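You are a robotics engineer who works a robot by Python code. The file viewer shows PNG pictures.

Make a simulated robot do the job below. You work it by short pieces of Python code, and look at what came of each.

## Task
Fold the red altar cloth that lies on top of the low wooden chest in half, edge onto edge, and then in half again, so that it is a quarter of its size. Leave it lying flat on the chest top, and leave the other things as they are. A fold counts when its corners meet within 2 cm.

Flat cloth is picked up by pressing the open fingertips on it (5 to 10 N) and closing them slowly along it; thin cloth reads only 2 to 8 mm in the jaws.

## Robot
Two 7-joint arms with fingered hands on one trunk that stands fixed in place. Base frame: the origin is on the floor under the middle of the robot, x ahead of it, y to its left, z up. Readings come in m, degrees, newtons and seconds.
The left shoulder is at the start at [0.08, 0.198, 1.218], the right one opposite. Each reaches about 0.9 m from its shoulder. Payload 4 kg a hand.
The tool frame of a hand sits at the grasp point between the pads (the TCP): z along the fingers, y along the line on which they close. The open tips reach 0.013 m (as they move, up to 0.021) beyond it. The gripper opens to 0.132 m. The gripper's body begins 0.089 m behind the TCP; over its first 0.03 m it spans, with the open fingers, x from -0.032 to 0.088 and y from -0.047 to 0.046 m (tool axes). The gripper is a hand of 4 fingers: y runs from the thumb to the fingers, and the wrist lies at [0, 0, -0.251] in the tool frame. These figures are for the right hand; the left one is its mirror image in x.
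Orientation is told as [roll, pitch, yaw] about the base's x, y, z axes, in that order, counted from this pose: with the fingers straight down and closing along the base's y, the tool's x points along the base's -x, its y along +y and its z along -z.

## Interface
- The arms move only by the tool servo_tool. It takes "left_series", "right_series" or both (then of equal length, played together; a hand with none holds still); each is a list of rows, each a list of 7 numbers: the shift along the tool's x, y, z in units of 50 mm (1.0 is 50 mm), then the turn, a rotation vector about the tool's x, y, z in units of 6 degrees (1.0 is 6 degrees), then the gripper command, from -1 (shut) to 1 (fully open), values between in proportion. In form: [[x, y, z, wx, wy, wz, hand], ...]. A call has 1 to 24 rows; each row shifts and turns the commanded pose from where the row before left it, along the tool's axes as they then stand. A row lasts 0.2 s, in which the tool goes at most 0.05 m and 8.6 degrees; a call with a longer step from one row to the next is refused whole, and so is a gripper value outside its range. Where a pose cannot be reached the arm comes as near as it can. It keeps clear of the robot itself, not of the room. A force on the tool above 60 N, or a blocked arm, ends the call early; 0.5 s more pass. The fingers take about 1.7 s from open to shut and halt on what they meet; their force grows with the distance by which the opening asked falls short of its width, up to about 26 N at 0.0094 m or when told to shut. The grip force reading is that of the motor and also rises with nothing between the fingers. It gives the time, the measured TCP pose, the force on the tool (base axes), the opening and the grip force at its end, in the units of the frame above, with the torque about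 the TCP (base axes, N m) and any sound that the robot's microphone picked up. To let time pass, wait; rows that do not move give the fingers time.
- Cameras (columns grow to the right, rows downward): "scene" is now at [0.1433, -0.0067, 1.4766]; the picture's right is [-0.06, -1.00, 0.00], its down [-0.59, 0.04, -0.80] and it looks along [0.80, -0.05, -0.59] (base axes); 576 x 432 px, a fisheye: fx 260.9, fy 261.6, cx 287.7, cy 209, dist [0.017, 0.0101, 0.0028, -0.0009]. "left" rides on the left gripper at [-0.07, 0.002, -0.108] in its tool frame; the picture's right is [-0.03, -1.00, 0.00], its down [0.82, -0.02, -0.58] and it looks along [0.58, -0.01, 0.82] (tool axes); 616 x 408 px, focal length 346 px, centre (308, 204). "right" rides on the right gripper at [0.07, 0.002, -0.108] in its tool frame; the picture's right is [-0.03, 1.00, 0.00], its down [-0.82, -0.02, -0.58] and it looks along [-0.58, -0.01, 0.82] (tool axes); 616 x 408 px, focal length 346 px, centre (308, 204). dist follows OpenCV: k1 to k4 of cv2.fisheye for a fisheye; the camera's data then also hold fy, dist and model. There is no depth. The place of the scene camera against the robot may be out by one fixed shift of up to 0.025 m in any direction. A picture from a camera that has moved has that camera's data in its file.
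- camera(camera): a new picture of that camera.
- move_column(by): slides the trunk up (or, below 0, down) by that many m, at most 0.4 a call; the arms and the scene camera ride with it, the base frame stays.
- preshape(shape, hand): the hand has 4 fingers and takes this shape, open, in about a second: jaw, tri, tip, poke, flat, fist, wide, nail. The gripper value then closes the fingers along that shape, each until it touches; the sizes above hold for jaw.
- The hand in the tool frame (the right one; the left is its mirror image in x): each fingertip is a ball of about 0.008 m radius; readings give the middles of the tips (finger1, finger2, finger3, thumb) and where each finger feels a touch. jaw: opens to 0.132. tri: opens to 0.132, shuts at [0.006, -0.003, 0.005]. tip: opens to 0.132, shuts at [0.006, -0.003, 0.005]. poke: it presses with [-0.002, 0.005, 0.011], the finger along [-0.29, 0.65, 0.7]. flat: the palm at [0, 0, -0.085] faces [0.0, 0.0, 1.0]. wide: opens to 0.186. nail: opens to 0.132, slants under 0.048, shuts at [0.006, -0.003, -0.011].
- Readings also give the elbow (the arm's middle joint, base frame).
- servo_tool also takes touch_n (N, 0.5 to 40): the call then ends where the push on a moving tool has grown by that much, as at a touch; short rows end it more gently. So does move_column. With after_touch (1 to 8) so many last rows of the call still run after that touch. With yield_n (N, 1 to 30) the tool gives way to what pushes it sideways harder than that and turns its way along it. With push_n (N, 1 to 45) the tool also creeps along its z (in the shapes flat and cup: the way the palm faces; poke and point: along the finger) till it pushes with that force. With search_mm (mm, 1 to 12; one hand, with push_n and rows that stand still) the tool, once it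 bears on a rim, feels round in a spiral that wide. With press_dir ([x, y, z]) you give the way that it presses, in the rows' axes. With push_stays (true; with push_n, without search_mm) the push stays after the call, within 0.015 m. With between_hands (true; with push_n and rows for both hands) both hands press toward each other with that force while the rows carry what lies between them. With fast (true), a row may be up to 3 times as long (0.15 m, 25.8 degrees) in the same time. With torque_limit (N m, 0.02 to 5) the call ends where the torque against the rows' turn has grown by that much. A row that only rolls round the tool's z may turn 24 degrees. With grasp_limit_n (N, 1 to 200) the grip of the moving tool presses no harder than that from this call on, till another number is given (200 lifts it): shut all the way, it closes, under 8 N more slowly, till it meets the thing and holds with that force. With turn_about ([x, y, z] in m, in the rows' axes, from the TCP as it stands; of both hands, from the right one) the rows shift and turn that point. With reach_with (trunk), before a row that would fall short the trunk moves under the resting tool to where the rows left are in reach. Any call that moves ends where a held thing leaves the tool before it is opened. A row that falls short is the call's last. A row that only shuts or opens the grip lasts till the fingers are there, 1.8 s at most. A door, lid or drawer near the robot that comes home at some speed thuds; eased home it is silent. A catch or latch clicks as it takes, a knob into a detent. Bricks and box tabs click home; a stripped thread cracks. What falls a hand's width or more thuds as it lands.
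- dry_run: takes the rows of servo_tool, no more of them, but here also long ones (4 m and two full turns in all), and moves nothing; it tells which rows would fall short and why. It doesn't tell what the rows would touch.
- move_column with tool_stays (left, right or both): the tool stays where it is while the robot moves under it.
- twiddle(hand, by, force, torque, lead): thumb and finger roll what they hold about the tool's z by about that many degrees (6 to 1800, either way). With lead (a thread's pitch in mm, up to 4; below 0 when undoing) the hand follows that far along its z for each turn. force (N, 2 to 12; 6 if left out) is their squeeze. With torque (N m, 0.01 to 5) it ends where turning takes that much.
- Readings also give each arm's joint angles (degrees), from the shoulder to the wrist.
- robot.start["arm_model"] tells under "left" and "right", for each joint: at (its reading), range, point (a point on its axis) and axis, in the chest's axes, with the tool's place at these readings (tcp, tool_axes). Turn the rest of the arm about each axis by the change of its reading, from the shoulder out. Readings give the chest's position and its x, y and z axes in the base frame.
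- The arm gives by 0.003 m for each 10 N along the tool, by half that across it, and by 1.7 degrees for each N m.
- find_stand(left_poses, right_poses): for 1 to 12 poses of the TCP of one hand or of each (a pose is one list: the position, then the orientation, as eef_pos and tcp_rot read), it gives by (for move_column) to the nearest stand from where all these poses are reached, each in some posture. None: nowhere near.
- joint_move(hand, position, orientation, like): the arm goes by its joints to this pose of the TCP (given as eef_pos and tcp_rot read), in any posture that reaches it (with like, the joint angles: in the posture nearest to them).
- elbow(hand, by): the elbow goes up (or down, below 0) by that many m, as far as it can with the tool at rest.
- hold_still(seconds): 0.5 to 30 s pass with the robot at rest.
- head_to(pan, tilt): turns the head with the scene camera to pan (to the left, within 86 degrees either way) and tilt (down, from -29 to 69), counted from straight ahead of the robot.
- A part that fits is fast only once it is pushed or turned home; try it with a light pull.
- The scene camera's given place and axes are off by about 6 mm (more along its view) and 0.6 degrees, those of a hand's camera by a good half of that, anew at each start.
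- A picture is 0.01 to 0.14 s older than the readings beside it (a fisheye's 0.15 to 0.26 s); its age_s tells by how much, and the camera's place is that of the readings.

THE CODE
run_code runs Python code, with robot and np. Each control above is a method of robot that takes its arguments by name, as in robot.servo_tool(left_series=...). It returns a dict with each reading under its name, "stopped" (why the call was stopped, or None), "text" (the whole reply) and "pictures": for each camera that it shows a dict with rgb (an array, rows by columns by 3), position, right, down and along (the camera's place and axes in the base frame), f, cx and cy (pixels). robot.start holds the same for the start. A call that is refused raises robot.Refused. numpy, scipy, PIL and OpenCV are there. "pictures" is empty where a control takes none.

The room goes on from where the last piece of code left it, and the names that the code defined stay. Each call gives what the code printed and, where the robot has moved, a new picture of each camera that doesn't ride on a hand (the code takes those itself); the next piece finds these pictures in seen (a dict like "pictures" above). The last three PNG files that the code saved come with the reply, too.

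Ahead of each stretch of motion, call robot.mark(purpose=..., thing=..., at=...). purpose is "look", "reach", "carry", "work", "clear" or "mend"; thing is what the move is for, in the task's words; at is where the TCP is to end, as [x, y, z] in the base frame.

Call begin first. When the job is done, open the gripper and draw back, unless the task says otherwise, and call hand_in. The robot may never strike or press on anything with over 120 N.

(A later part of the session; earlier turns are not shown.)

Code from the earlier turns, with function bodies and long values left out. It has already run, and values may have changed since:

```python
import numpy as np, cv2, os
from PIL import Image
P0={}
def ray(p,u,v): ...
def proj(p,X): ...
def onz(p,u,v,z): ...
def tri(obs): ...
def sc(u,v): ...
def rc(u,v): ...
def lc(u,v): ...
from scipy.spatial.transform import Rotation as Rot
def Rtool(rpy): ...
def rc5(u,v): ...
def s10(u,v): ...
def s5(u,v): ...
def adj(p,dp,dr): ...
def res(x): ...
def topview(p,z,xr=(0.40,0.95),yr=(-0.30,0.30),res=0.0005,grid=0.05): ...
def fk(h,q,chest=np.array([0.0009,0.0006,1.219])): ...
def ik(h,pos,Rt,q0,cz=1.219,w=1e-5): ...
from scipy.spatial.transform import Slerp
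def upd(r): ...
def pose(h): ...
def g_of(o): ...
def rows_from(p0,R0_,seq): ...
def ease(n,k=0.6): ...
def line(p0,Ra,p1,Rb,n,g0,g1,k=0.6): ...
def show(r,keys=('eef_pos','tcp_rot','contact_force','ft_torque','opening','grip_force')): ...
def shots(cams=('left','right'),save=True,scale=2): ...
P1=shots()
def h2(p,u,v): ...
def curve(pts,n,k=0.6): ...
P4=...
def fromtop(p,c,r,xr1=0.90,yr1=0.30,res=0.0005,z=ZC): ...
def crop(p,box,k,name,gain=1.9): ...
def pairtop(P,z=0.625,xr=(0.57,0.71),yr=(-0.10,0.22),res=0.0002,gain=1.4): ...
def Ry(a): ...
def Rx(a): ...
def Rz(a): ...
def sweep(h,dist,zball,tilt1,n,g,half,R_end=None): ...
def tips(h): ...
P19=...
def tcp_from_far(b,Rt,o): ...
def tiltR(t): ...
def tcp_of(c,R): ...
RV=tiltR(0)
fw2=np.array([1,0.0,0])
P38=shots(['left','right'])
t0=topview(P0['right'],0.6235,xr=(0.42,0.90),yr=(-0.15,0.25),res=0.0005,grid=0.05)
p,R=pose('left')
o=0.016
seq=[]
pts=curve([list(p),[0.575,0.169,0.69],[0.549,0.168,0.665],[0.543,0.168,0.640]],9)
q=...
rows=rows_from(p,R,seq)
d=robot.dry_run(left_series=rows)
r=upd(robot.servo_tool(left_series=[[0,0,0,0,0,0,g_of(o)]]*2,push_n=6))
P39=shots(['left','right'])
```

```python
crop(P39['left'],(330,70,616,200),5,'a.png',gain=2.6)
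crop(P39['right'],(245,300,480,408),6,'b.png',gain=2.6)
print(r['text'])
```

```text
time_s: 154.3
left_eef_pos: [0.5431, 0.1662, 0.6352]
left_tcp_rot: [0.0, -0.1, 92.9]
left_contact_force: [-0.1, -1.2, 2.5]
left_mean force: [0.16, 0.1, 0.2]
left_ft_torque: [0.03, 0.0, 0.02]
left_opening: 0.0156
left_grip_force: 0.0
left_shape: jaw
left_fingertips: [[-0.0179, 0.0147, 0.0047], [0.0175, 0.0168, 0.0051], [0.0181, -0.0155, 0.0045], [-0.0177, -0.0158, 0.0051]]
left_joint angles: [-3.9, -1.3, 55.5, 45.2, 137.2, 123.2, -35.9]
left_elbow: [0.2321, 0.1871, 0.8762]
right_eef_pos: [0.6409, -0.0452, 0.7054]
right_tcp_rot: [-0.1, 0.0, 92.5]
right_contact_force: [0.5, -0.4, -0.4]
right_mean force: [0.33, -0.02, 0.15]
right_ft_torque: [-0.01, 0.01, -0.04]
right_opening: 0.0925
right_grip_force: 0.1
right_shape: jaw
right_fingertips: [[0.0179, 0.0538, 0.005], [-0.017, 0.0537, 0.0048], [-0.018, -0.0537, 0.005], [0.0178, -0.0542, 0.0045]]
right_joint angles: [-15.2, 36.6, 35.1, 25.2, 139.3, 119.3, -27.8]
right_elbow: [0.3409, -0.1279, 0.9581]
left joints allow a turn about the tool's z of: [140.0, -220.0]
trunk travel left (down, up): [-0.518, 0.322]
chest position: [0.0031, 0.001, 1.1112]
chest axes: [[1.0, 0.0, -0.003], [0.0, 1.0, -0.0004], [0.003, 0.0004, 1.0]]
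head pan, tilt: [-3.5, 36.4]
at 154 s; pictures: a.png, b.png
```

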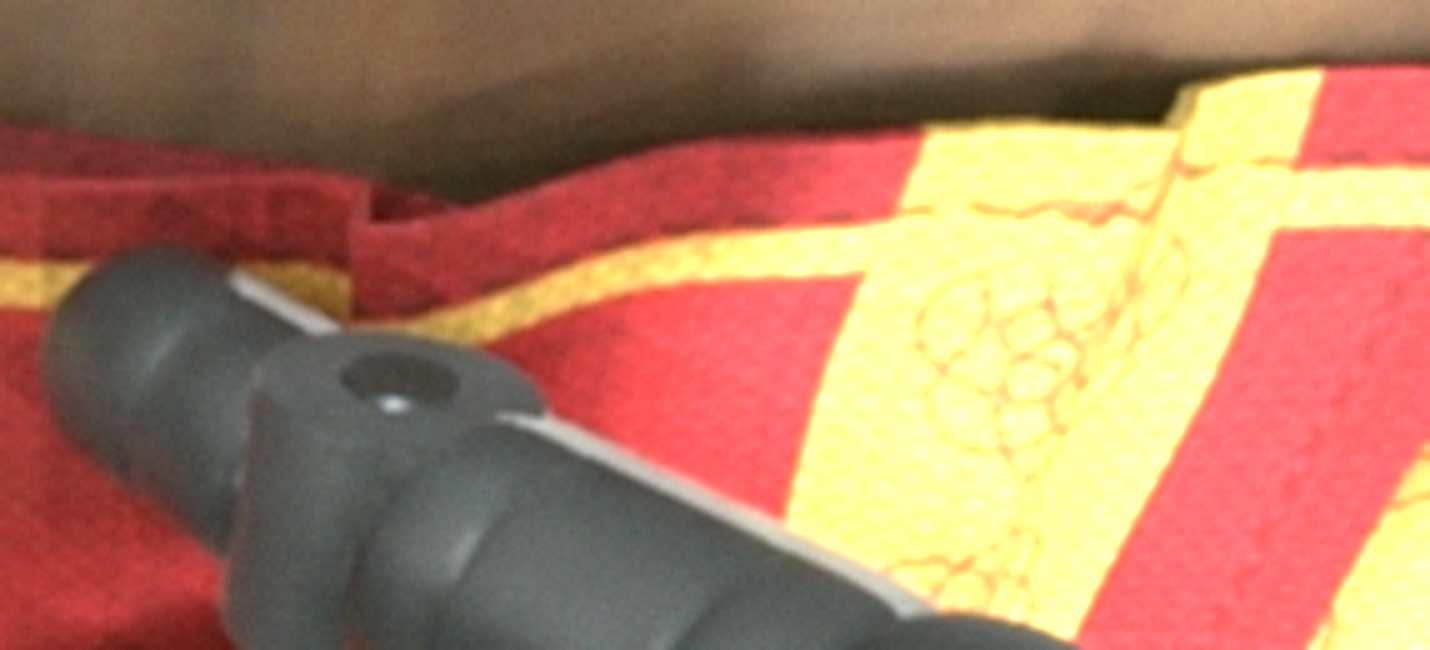

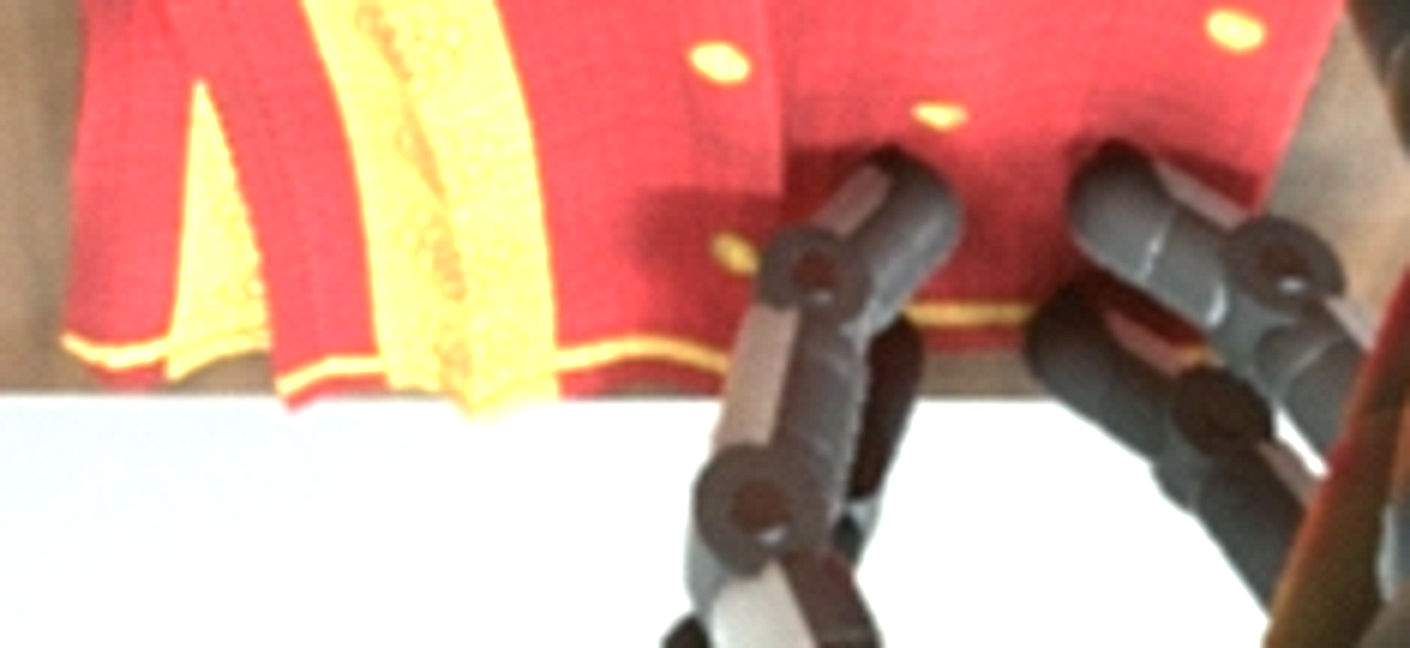

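```python
p,R=pose('left'); seq=[]
o=0.016; q=p+np.array([0.001,0,-0.0022]); seq.append((q.copy(),R,g_of(o)))
n=17; do=(0.132-o)/n
for i in range(n):
    o+=do; q=q+np.array([1,0.03,0])*(do/2+(0.001 if i==0 else 0)-(0.001 if i==n-1 else 0)); seq.append((q.copy(),R,g_of(o)))
seq.append((q.copy(),R,1.0))
for dz in [0.005,0.012,0.019,0.019,0.011]:
    q=q+np.array([0,0,dz]); seq.append((q.copy(),R,1.0))
rows=rows_from(p,R,seq); print(len(rows))
robot.mark(purpose='mend',thing='red altar cloth',at=[float(v) for v in q])
r=upd(robot.servo_tool(left_series=rows)); show(r)
P40=shots(['left','right'])
pairtop(P40,z=0.627,xr=(0.46,0.71),yr=(-0.12,0.23),res=0.00035).save('b.png')
```

```text
24
t 159.5 stopped None chest [0.0034, 0.001, 1.1112]
left eef_pos=[0.6013, 0.1668, 0.698] tcp_rot=[0.1, -0.1, 92.9] contact_force=[0.0, 0.4, -0.6] ft_torque=[0.0, 0.03, -0.02] opening=0.1318 grip_force=0.1
right eef_pos=[0.6409, -0.0451, 0.7054] tcp_rot=[-0.1, 0.0, 92.5] contact_force=[1.0, 0.1, -0.4] ft_torque=[0.03, 0.05, 0.0] opening=0.0925 grip_force=0.0
at 160 s; pictures: scene, left.png, right.png, b.png
```

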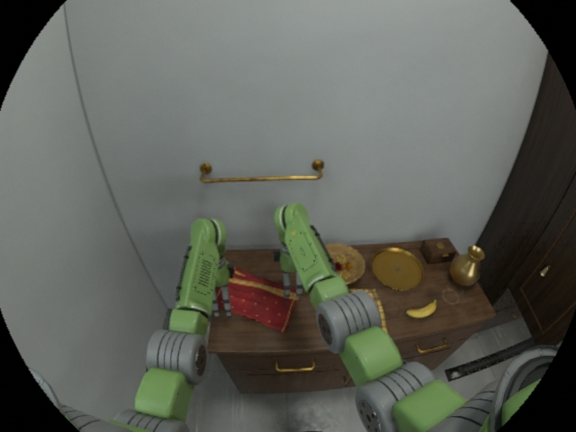

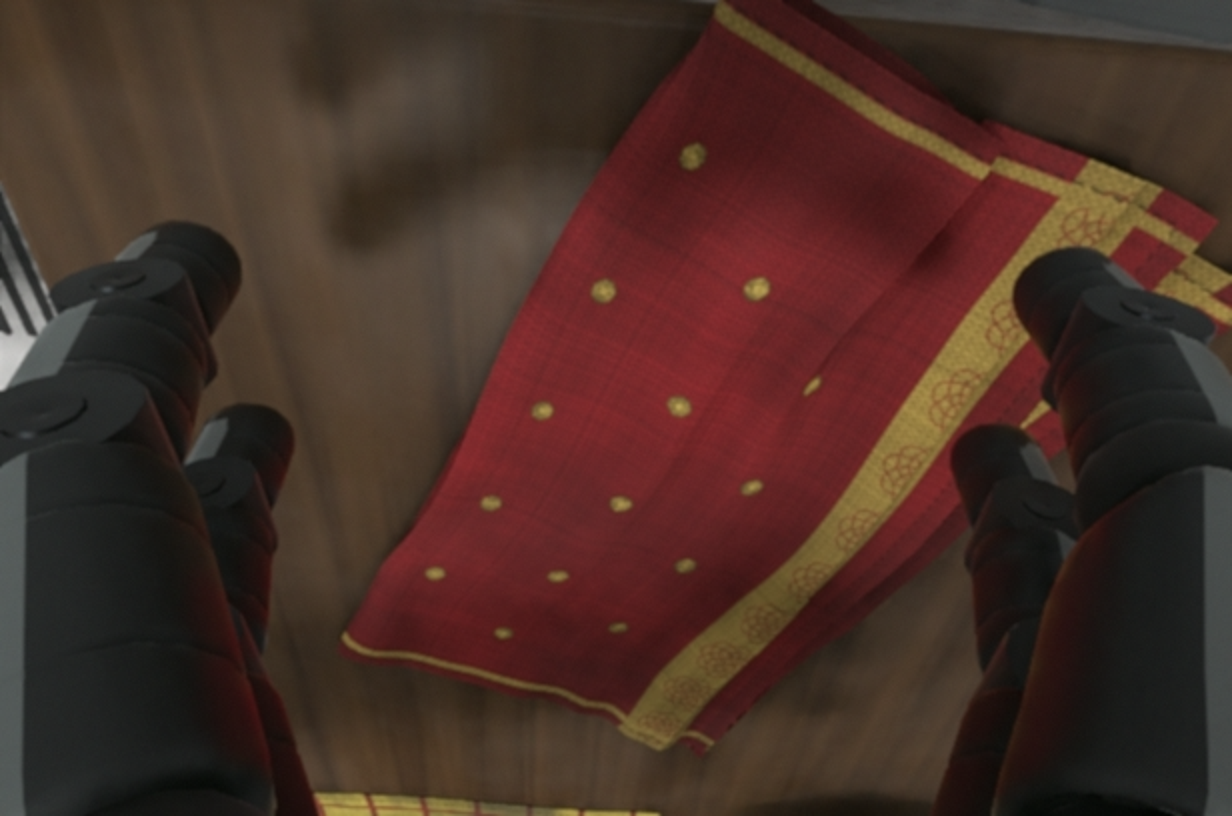

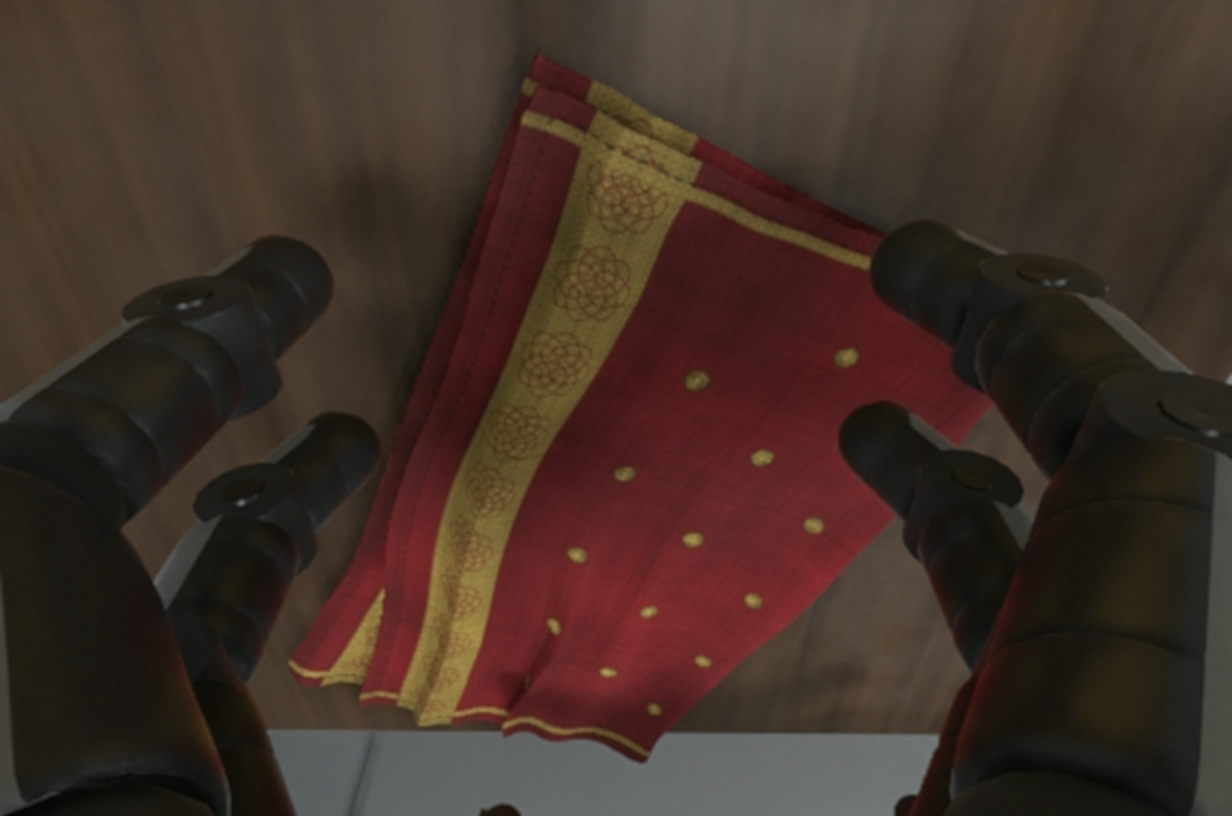

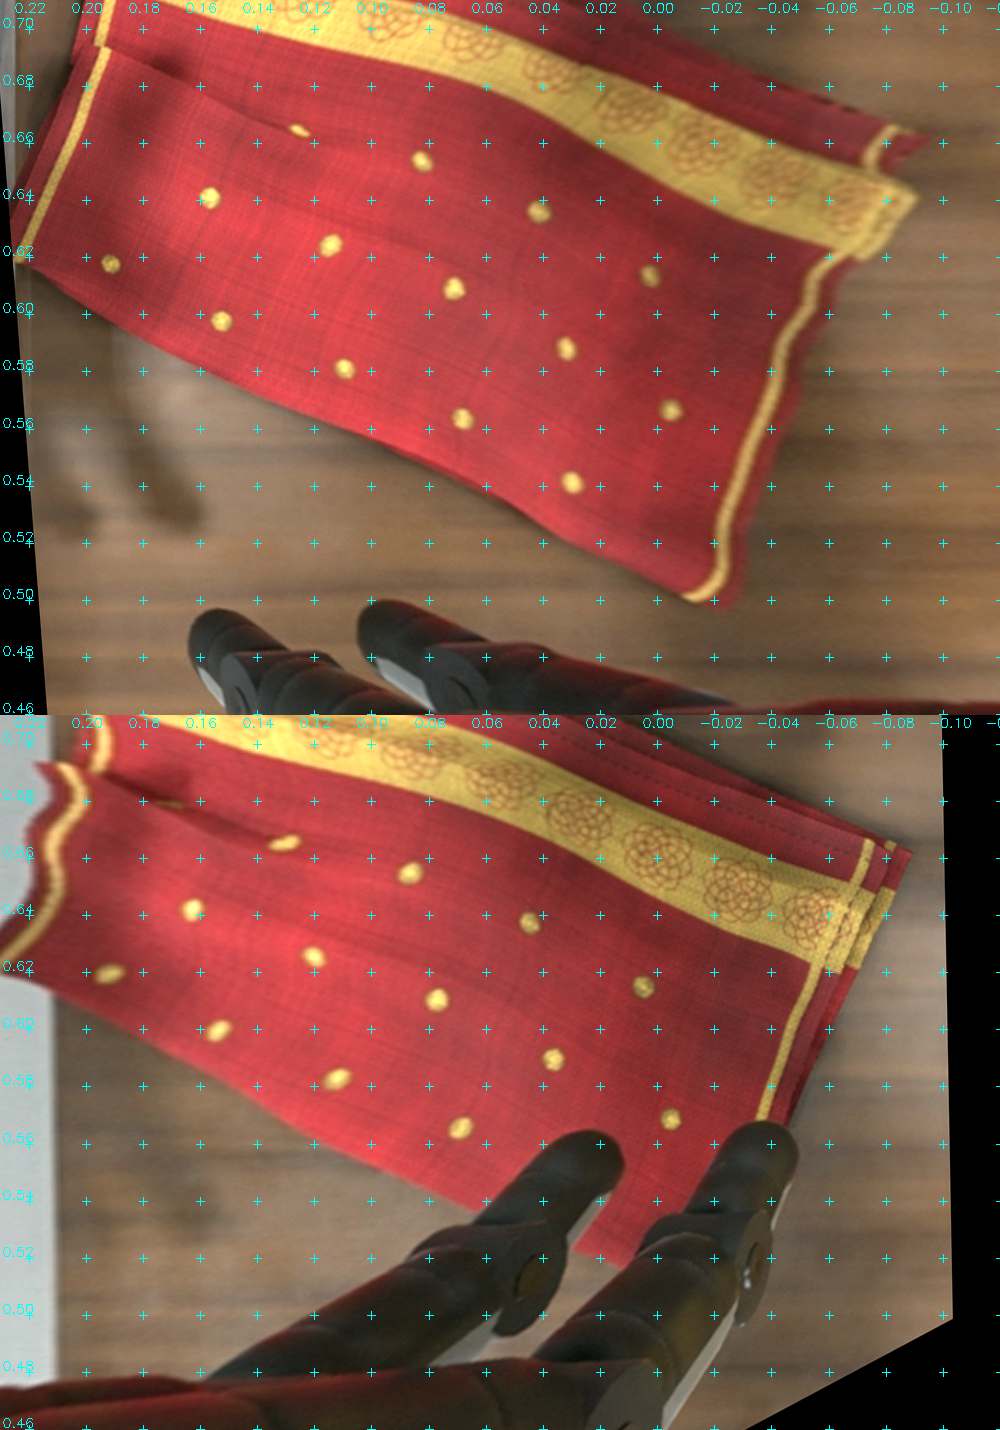

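```python
L=P40['left'];Rp=P40['right']
pairs={'ridge1':((990,172),(505,724)),'band in':((1068,190),(455,714)),'up corner stripe':((1195,248),(361,698)),
'dot2':((812,386),(554,626)),'dot3':((752,488),(577,555)),'dot4':((685,566),(624,474)),'dot5':((618,628),(697,381)),
'dotb1':((757,289),(608,672)),'dotc1':((692,156),(654,709)),'crease L':((720,10),(652,752)),
'R up corner':((712,745),(523,118))}
for k,(a,b) in pairs.items(): print(k,tri([h2(L,*a),h2(Rp,*b)]))
print('low L corner stripe',onz(*h2(Rp,289,662),0.626))
print('low R corner',onz(*h2(Rp,537,53),0.625),'up R',onz(*h2(Rp,537,86),0.631))
print('crease R',onz(*h2(L,343,636),0.627))
crop(L,(440,30,616,230),6,'a.png',gain=2.4)
crop(Rp,(135,280,345,395),7,'c.png',gain=2.4)
pairtop(P40,z=0.627,xr=(0.48,0.80),yr=(-0.12,0.26),res=0.0004).save('b.png')
```

```text
ridge1 (array([0.6901, 0.1949, 0.6337]), [0.0003, 0.0003])
band in (array([0.7135, 0.1913, 0.6309]), [0.0001, 0.0001])
up corner stripe (array([0.7549, 0.1788, 0.6308]), [0.0005, 0.0005])
dot2 (array([0.6642, 0.1268, 0.6295]), [0.0007, 0.0007])
dot3 (array([0.6539, 0.084 , 0.6293]), [0.0007, 0.0007])
dot4 (array([0.6365, 0.0431, 0.6289]), [0.0009, 0.0009])
dot5 (array([0.6142, 0.0041, 0.6284]), [0.0008, 0.0008])
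dotb1 (array([0.6411, 0.1578, 0.63  ]), [0.0007, 0.0007])
dotc1 (array([0.6186, 0.1915, 0.627 ]), [0.0009, 0.0009])
crease L (array([0.619 , 0.224 , 0.6304]), [0.0, 0.0])
R up corner (array([ 0.6648, -0.0752,  0.6319]), [0.0008, 0.0008])
low L corner stripe [0.7854 0.1596 0.626 ]
low R corner [ 0.6621 -0.0888  0.625 ] up R [ 0.6618 -0.0824  0.631 ]
crease R [ 0.5004 -0.0119  0.627 ]
at 160 s; pictures: a.png, c.png, b.png
```

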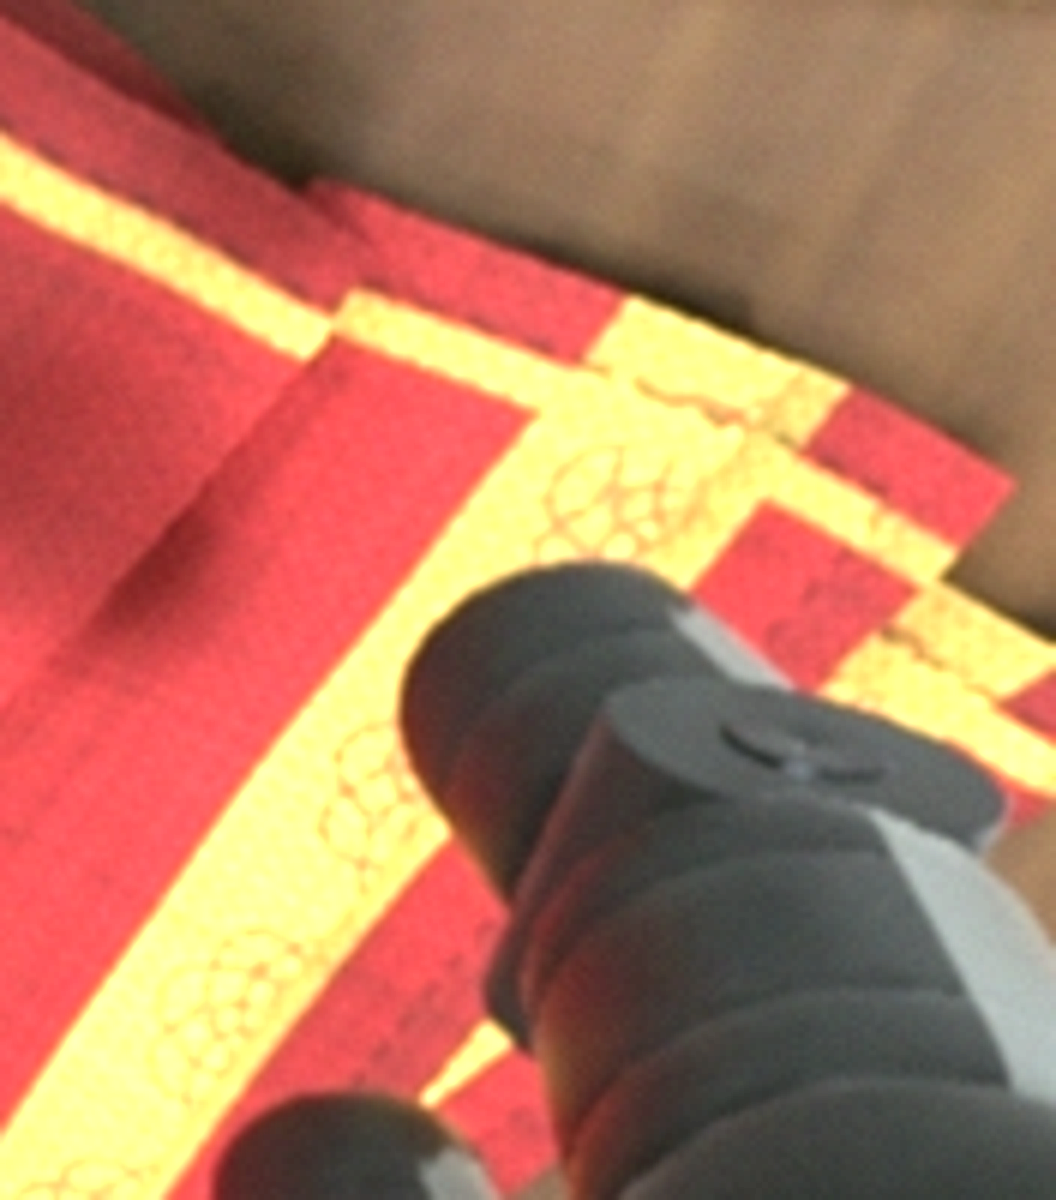

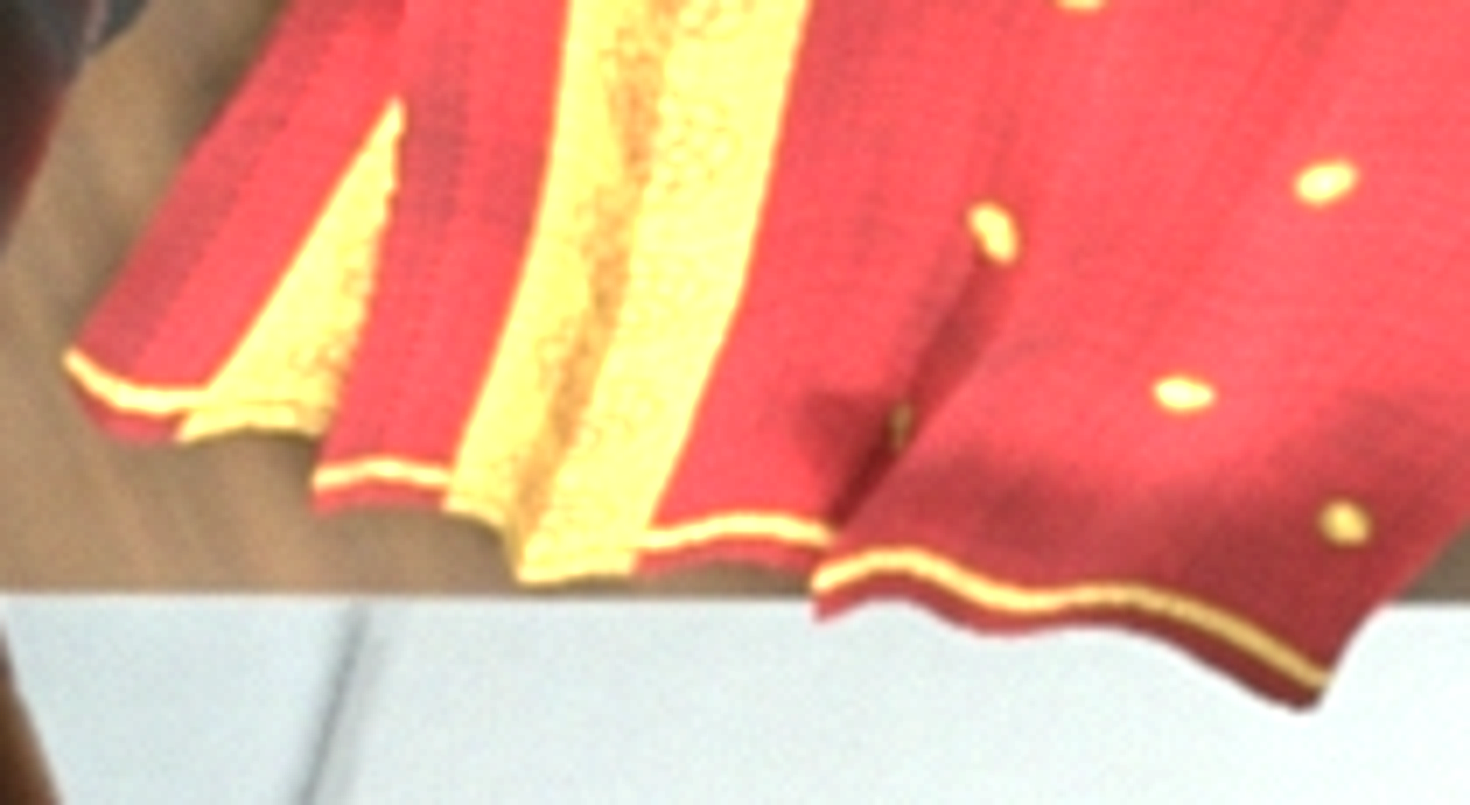

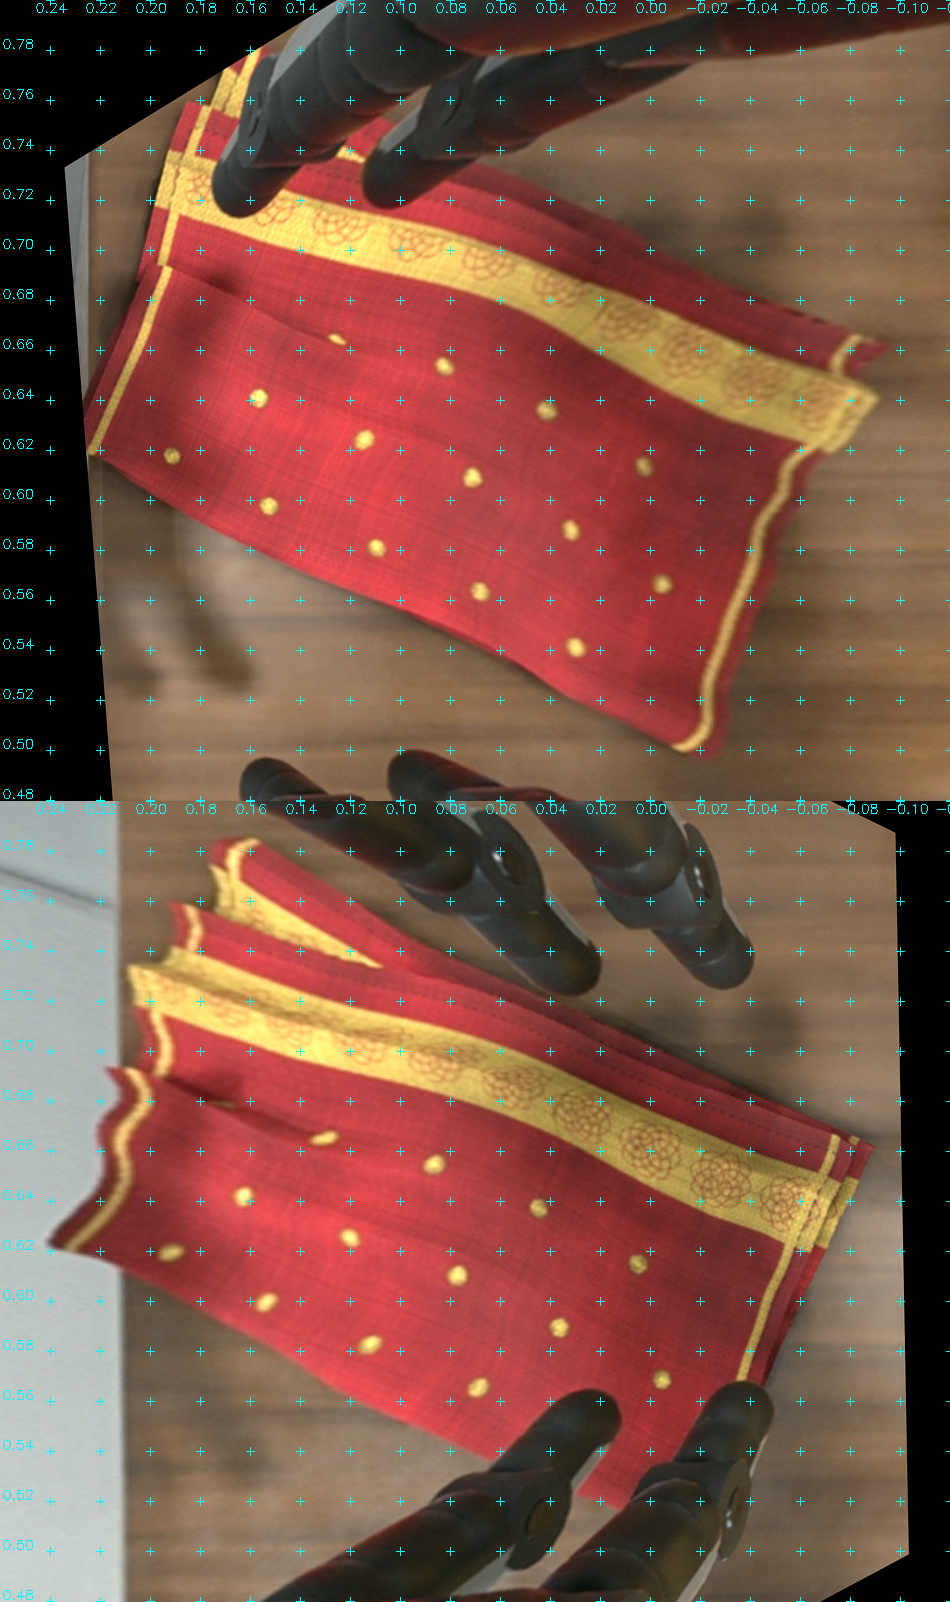

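```python
def Ryaw(a,t=0): return Ry(-t)@Rtool([0,0,a])
p,R=pose('left')
for tgt in [(0.691,0.173,0.635),(0.707,0.167,0.633)]:
    rows=rows_from(p,R,[(np.array([0.66,0.17,0.68]),Ryaw(75),0.2),(np.array(tgt),Ryaw(69),0.2)])
    print(robot.dry_run(left_series=rows)['text'][:700]); print()
    print(robot.find_stand(left_poses=[list(tgt)+[0,0,69]])['text'])
```

```text
every row is in reach
left fingertips at the last pose, as now bent (base frame): [[0.628, 0.217, 0.631], [0.615, 0.183, 0.631], [0.753, 0.13, 0.631], [0.766, 0.164, 0.631]]

by: -0.2
left hand would fall short: row 2 (row 2: the arm is stretched; short by 0.019 m and 2.0 degrees; the last pose is in reach with the trunk moved by -0.1 m; with reach_with the robot looks for a place from which the rows are in reach)
left fingertips at the last pose, as now bent (base frame): [[0.644, 0.211, 0.629], [0.631, 0.177, 0.629], [0.769, 0.124, 0.629], [0.782, 0.158, 0.629]]

by: None
at 160 s; pictures: scene
```

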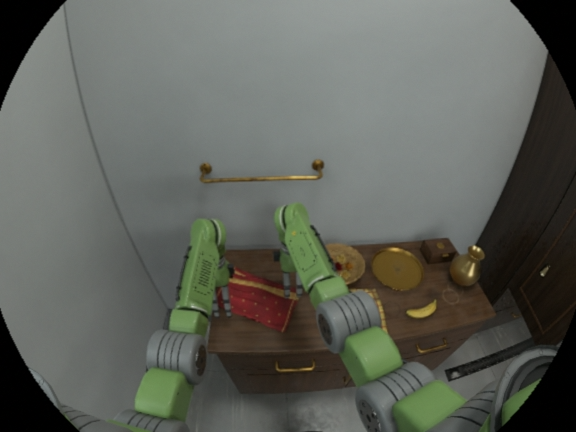

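```python
pl,Rl=pose('left'); pr,Rr_=pose('right')
n=9
ptsL=curve([list(pl),[0.622,0.125,0.692],[0.638,0.083,0.672],[0.641,0.074,0.639]],n)
sl=Slerp([0,1],Rot.from_matrix([Rl,Ryaw(124)]))
seqL=[(q,sl(min(1,t*1.15)).as_matrix(),1.0) for q,t in zip(ptsL,ease(n))]
seqR=line(pr,Rr_,np.array([0.60,-0.145,0.745]),Ryaw(90),6,g_of(0.092),g_of(0.092))
seqR+= [seqR[-1]]*(n-6)
rl=rows_from(pl,Rl,seqL); rr=rows_from(pr,Rr_,seqR)
# the turn, for the dry run
c0=np.array([0.641,0.074,0.633]); c1=np.array([0.595,0.047,0.633])
seqT=line(c0,Ryaw(124),c1,Ryaw(60),12,1,1)
rt=rows_from(c0,Ryaw(124),seqT)
d=robot.dry_run(left_series=rl+rt,right_series=rr+[[0,0,0,0,0,0,g_of(0.092)]]*12); print(d['text'][:500])
print(np.abs(np.array(rt)[:,3:6]).max()*6)
assert d['text'].startswith('every row')
robot.mark(purpose='reach',thing='red altar cloth',at=[0.641,0.074,0.635])
r=upd(robot.servo_tool(left_series=rl,right_series=rr)); show(r)
r=upd(robot.servo_tool(left_series=[[0,0,0,0,0,0,1]]*4,push_n=6)); show(r)
print(tips('left')); print(r['text'][:900])
```

```text
every row is in reach
left fingertips at the last pose, as now bent (base frame): [[0.54, 0.101, 0.634], [0.522, 0.07, 0.634], [0.649, -0.005, 0.634], [0.668, 0.026, 0.635]]
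right fingertips at the last pose, as now bent (base frame): [[0.546, -0.163, 0.737], [0.546, -0.127, 0.737], [0.654, -0.127, 0.737], [0.654, -0.163, 0.737]]
6.888888888888898
t 161.9 stopped None chest [0.0036, -0.0003, 1.1114]
left eef_pos=[0.6396, 0.074, 0.639] tcp_rot=[-0.1, -0.1, 123.8] contact_force=[-0.7, 0.4, -0.1] ft_torque=[-0.02, -0.02, -0.05] opening=0.1318 grip_force=0.0
right eef_pos=[0.6001, -0.1463, 0.7422] tcp_rot=[0.2, 0.0, 89.8] contact_force=[-0.4, -0.2, 0.0] ft_torque=[0.02, 0.05, -0.01] opening=0.0925 grip_force=0.0
t 163.2 stopped None chest [0.0025, 0.0002, 1.1103]
left eef_pos=[0.6413, 0.0733, 0.6333] tcp_rot=[0.0, 0.1, 123.8] contact_force=[-0.2, 0.1, 7.1] ft_torque=[-0.05, 0.09, 0.0] opening=0.1318 grip_force=0.1
right eef_pos=[0.5998, -0.1465, 0.7425] tcp_rot=[0.1, 0.0, 89.8] contact_force=[0.9, 0.1, -0.4] ft_torque=[0.02, -0.04, 0.0] opening=0.0925 grip_force=0.0
[[0.5689 0.0468 0.6283]
 [0.5898 0.0167 0.6278]
 [0.7142 0.1007 0.6287]
 [0.692  0.1303 0.6284]]
time_s: 163.2
left_eef_pos: [0.6413, 0.0733, 0.6333]
left_tcp_rot: [0.0, 0.1, 123.8]
left_contact_force: [-0.2, 0.1, 7.1]
left_mean force: [0.37, 0.17, 2.75]
left_ft_torque: [-0.05, 0.09, 0.0]
left_opening: 0.1318
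left_grip_force: 0.1
left_shape: jaw
left_fingertips: [[-0.0182, 0.0749, 0.005], [0.0184, 0.0743, 0.0055], [0.0178, -0.0758, 0.0046], [-0.0192, -0.0738, 0.0049]]
left_joint angles: [-12.5, 38.3, 20.7, 30.9, 145.0, 109.1, 11.2]
left_elbow: [0.3387, 0.1401, 0.9258]
right_eef_pos: [0.5998, -0.1465, 0.7425]
right_tcp_rot: [0.1, 0.0, 89.8]
right_contact_force: [0.9, 0.1, -0.4]
right_mean force: [-0.1, 0.16, -0.09]
right_ft_torque: [0.02, -0.04, 0.0]
right_opening: 0.0925
right_grip_force: 0.0
right_shape: jaw
right_fingertips: [[0.0179, 0.0538, 0.005], [-0.017, 0.0537, 0.0048], [-0.018, -0.0537, 0.005], [0.0178, -0.0542, 0.0045]]
right_joint angles: [-5.6, 15.7, 62.0, 28.0, 130.5, 1
at 163 s; pictures: scene
```

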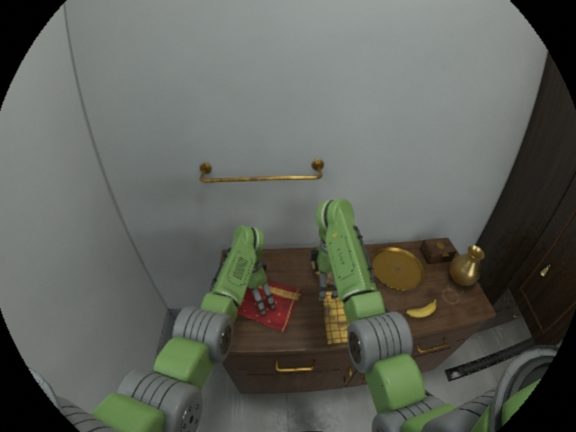

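```python
pl,Rl=pose('left')
c1=np.array([0.596,0.047,pl[2]])
Rend=Rz(-64)@Rl
rt=rows_from(pl,Rl,line(pl,Rl,c1,Rend,14,1,1))
robot.mark(purpose='work',thing='red altar cloth',at=[0.596,0.047,0.634])
r=upd(robot.servo_tool(left_series=rt,push_n=5)); show(r)
P41=shots(['left','right','scene'])
```

```text
t 166.5 stopped None chest [0.0025, 0.0002, 1.1102]
left eef_pos=[0.596, 0.047, 0.6335] tcp_rot=[0.0, 0.1, 60.0] contact_force=[0.0, 0.1, 5.6] ft_torque=[0.02, 0.06, 0.11] opening=0.1312 grip_force=0.1
right eef_pos=[0.5999, -0.1464, 0.7426] tcp_rot=[0.1, 0.0, 89.8] contact_force=[-0.6, 0.3, -0.3] ft_torque=[0.03, -0.03, 0.0] opening=0.0925 grip_force=0.0
at 167 s; pictures: scene, left.png, right.png, scene.png
```

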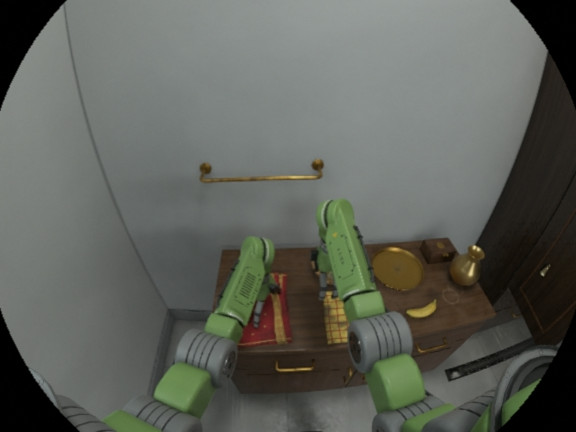

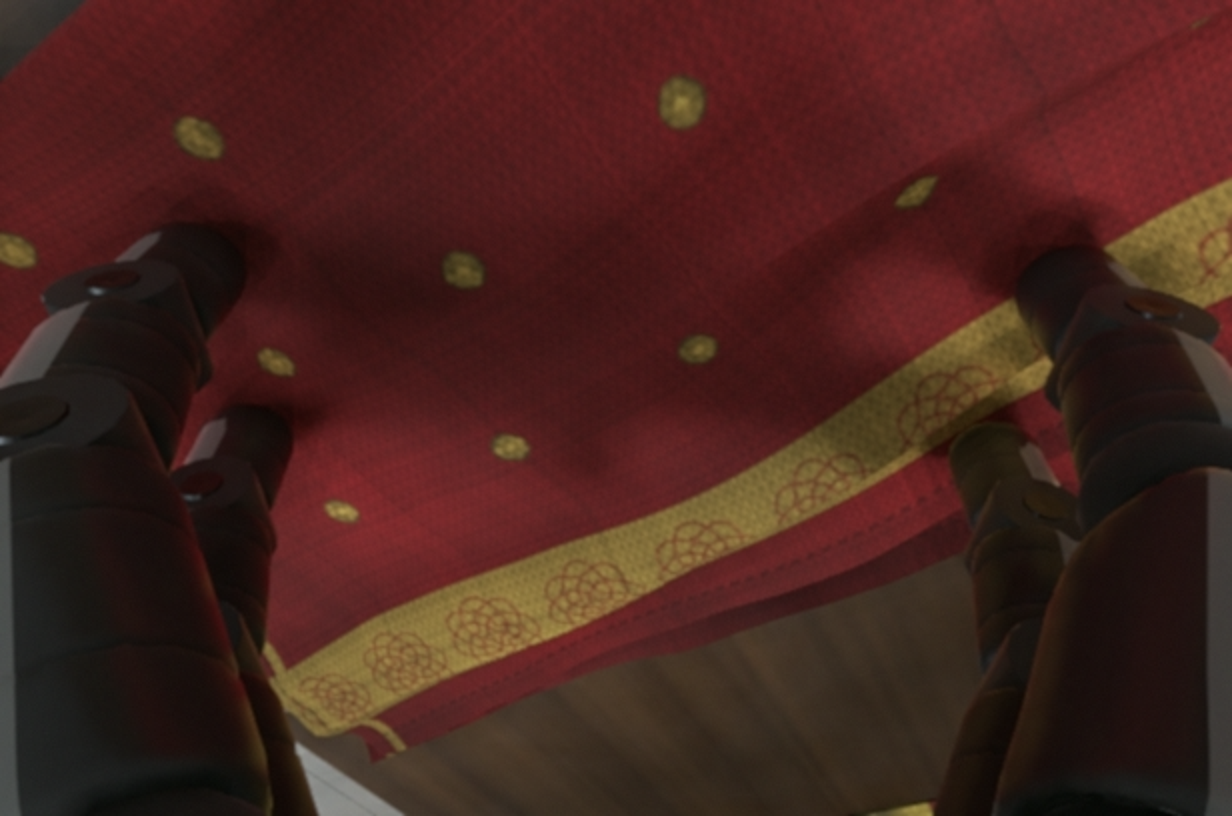

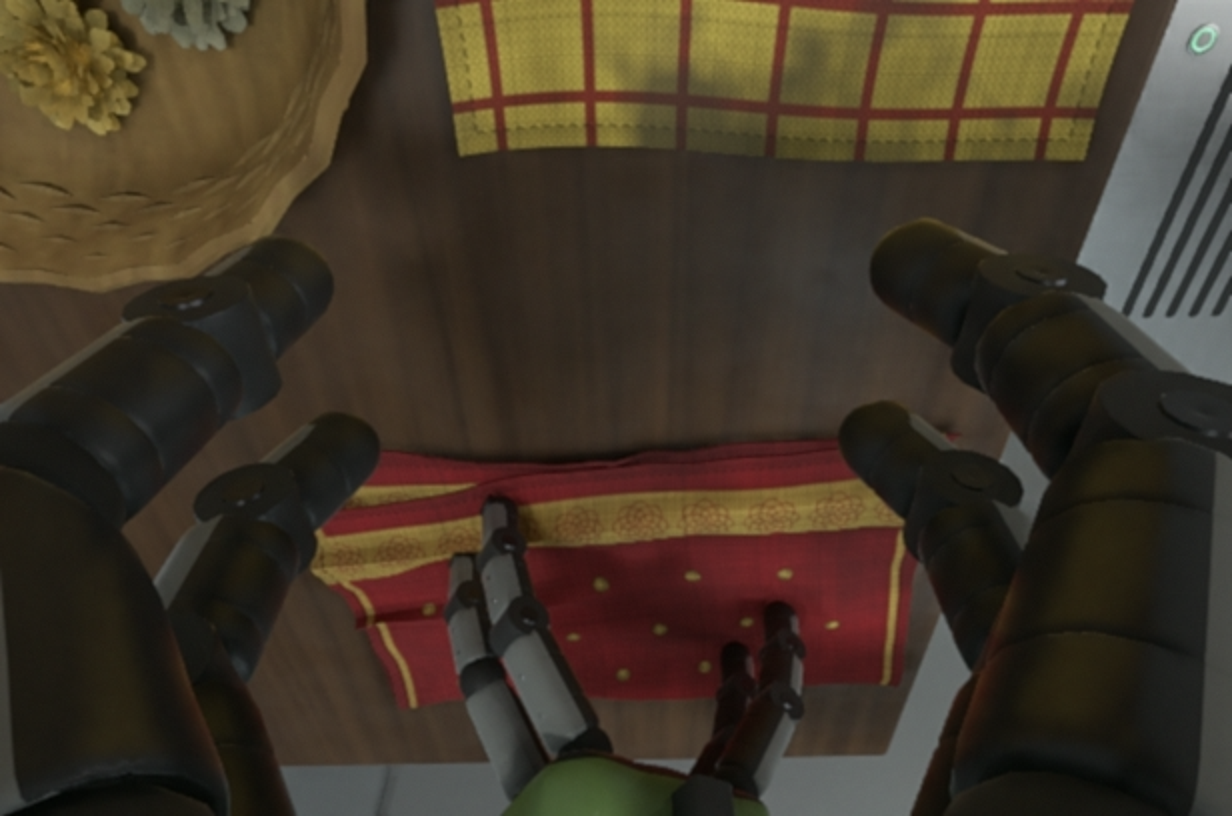

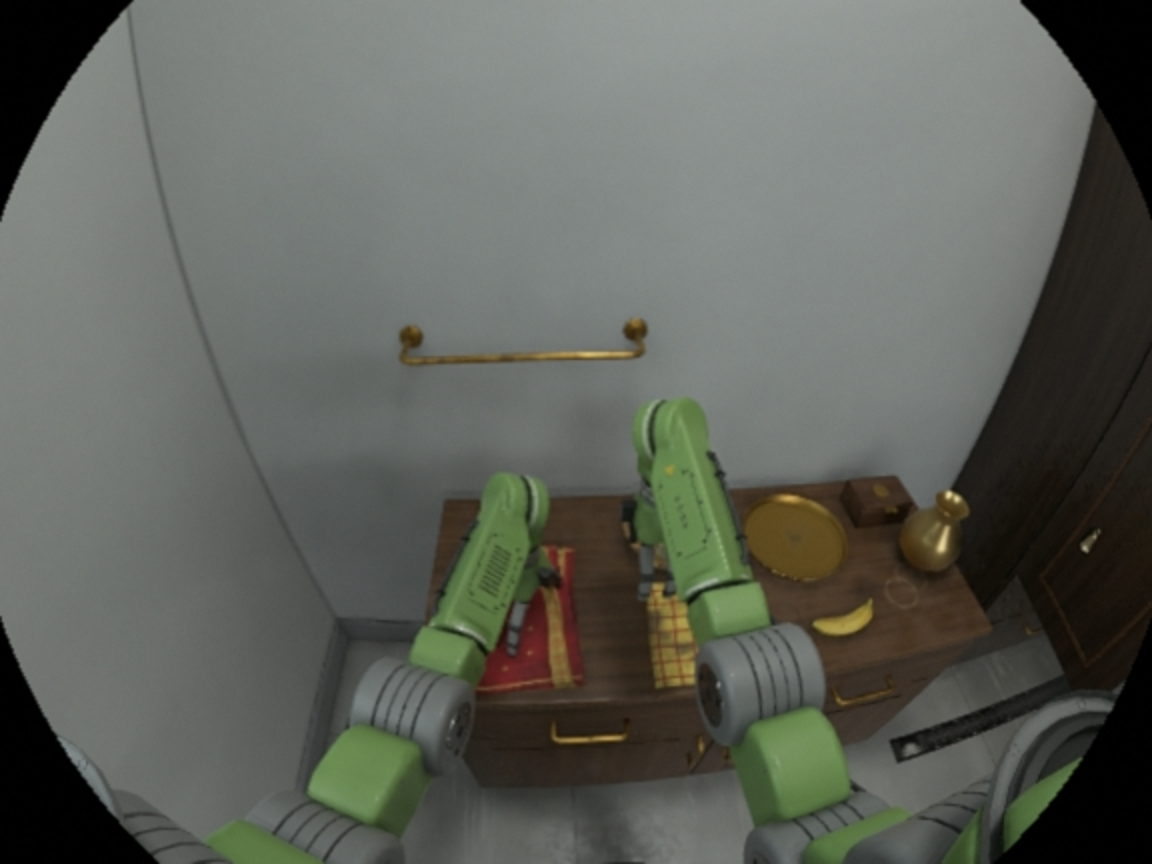

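```python
pl,Rl=pose('left')
RI=Ry(-25)@Rtool([0,0,0])
n=12
pts=curve([list(pl),[0.598,0.047,0.665],[0.65,0.05,0.695],[0.722,0.054,0.688]],n)
sl=Slerp([0,1],Rot.from_matrix([Rl,RI]))
ts=np.clip((np.arange(1,n+1)-1.5)/(n-1.5),0,1); ts=0.6*ts+0.4*(ts*ts*(3-2*ts))
seq=[(q,sl(t).as_matrix(),g_of(0.132+(0.088-0.132)*t)) for q,t in zip(pts,ts)]
rl=rows_from(pl,Rl,seq)
print(np.linalg.norm(np.array(rl)[:,3:6],axis=1).max()*6, np.linalg.norm(np.array(rl)[:,:3],axis=1).max()*0.05)
ext=rows_from(seq[-1][0],RI,[(np.array([0.735,0.054,0.641]),RI,0),(np.array([0.735,0.037,0.641]),RI,0)])
d=robot.dry_run(left_series=rl+ext); print(d['text'][:500])
assert d['text'].startswith('every row')
robot.mark(purpose='mend',thing='red altar cloth',at=[0.735,0.054,0.641])
r=upd(robot.servo_tool(left_series=rl)); show(r)
P42=shots(['left','right'])
pairtop(P42,z=0.626,xr=(0.44,0.78),yr=(-0.08,0.18),res=0.0004).save('b.png')
```

```text
7.361579958838983 0.020785556194972125
every row is in reach
left fingertips at the last pose, as now bent (base frame): [[0.752, 0.11, 0.642], [0.72, 0.111, 0.627], [0.719, -0.037, 0.627], [0.753, -0.037, 0.642]]
t 169.4 stopped None chest [0.0044, -0.0004, 1.1099]
left eef_pos=[0.7208, 0.0531, 0.6862] tcp_rot=[-0.1, -24.9, -0.4] contact_force=[0.6, -0.3, -0.4] ft_torque=[-0.04, 0.0, -0.01] opening=0.0858 grip_force=0.1
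right eef_pos=[0.6001, -0.1464, 0.7424] tcp_rot=[0.2, 0.0, 89.8] contact_force=[0.0, 0.7, -0.1] ft_torque=[-0.01, 0.0, -0.02] opening=0.0925 grip_force=0.1
at 169 s; pictures: scene, left.png, right.png, b.png
```

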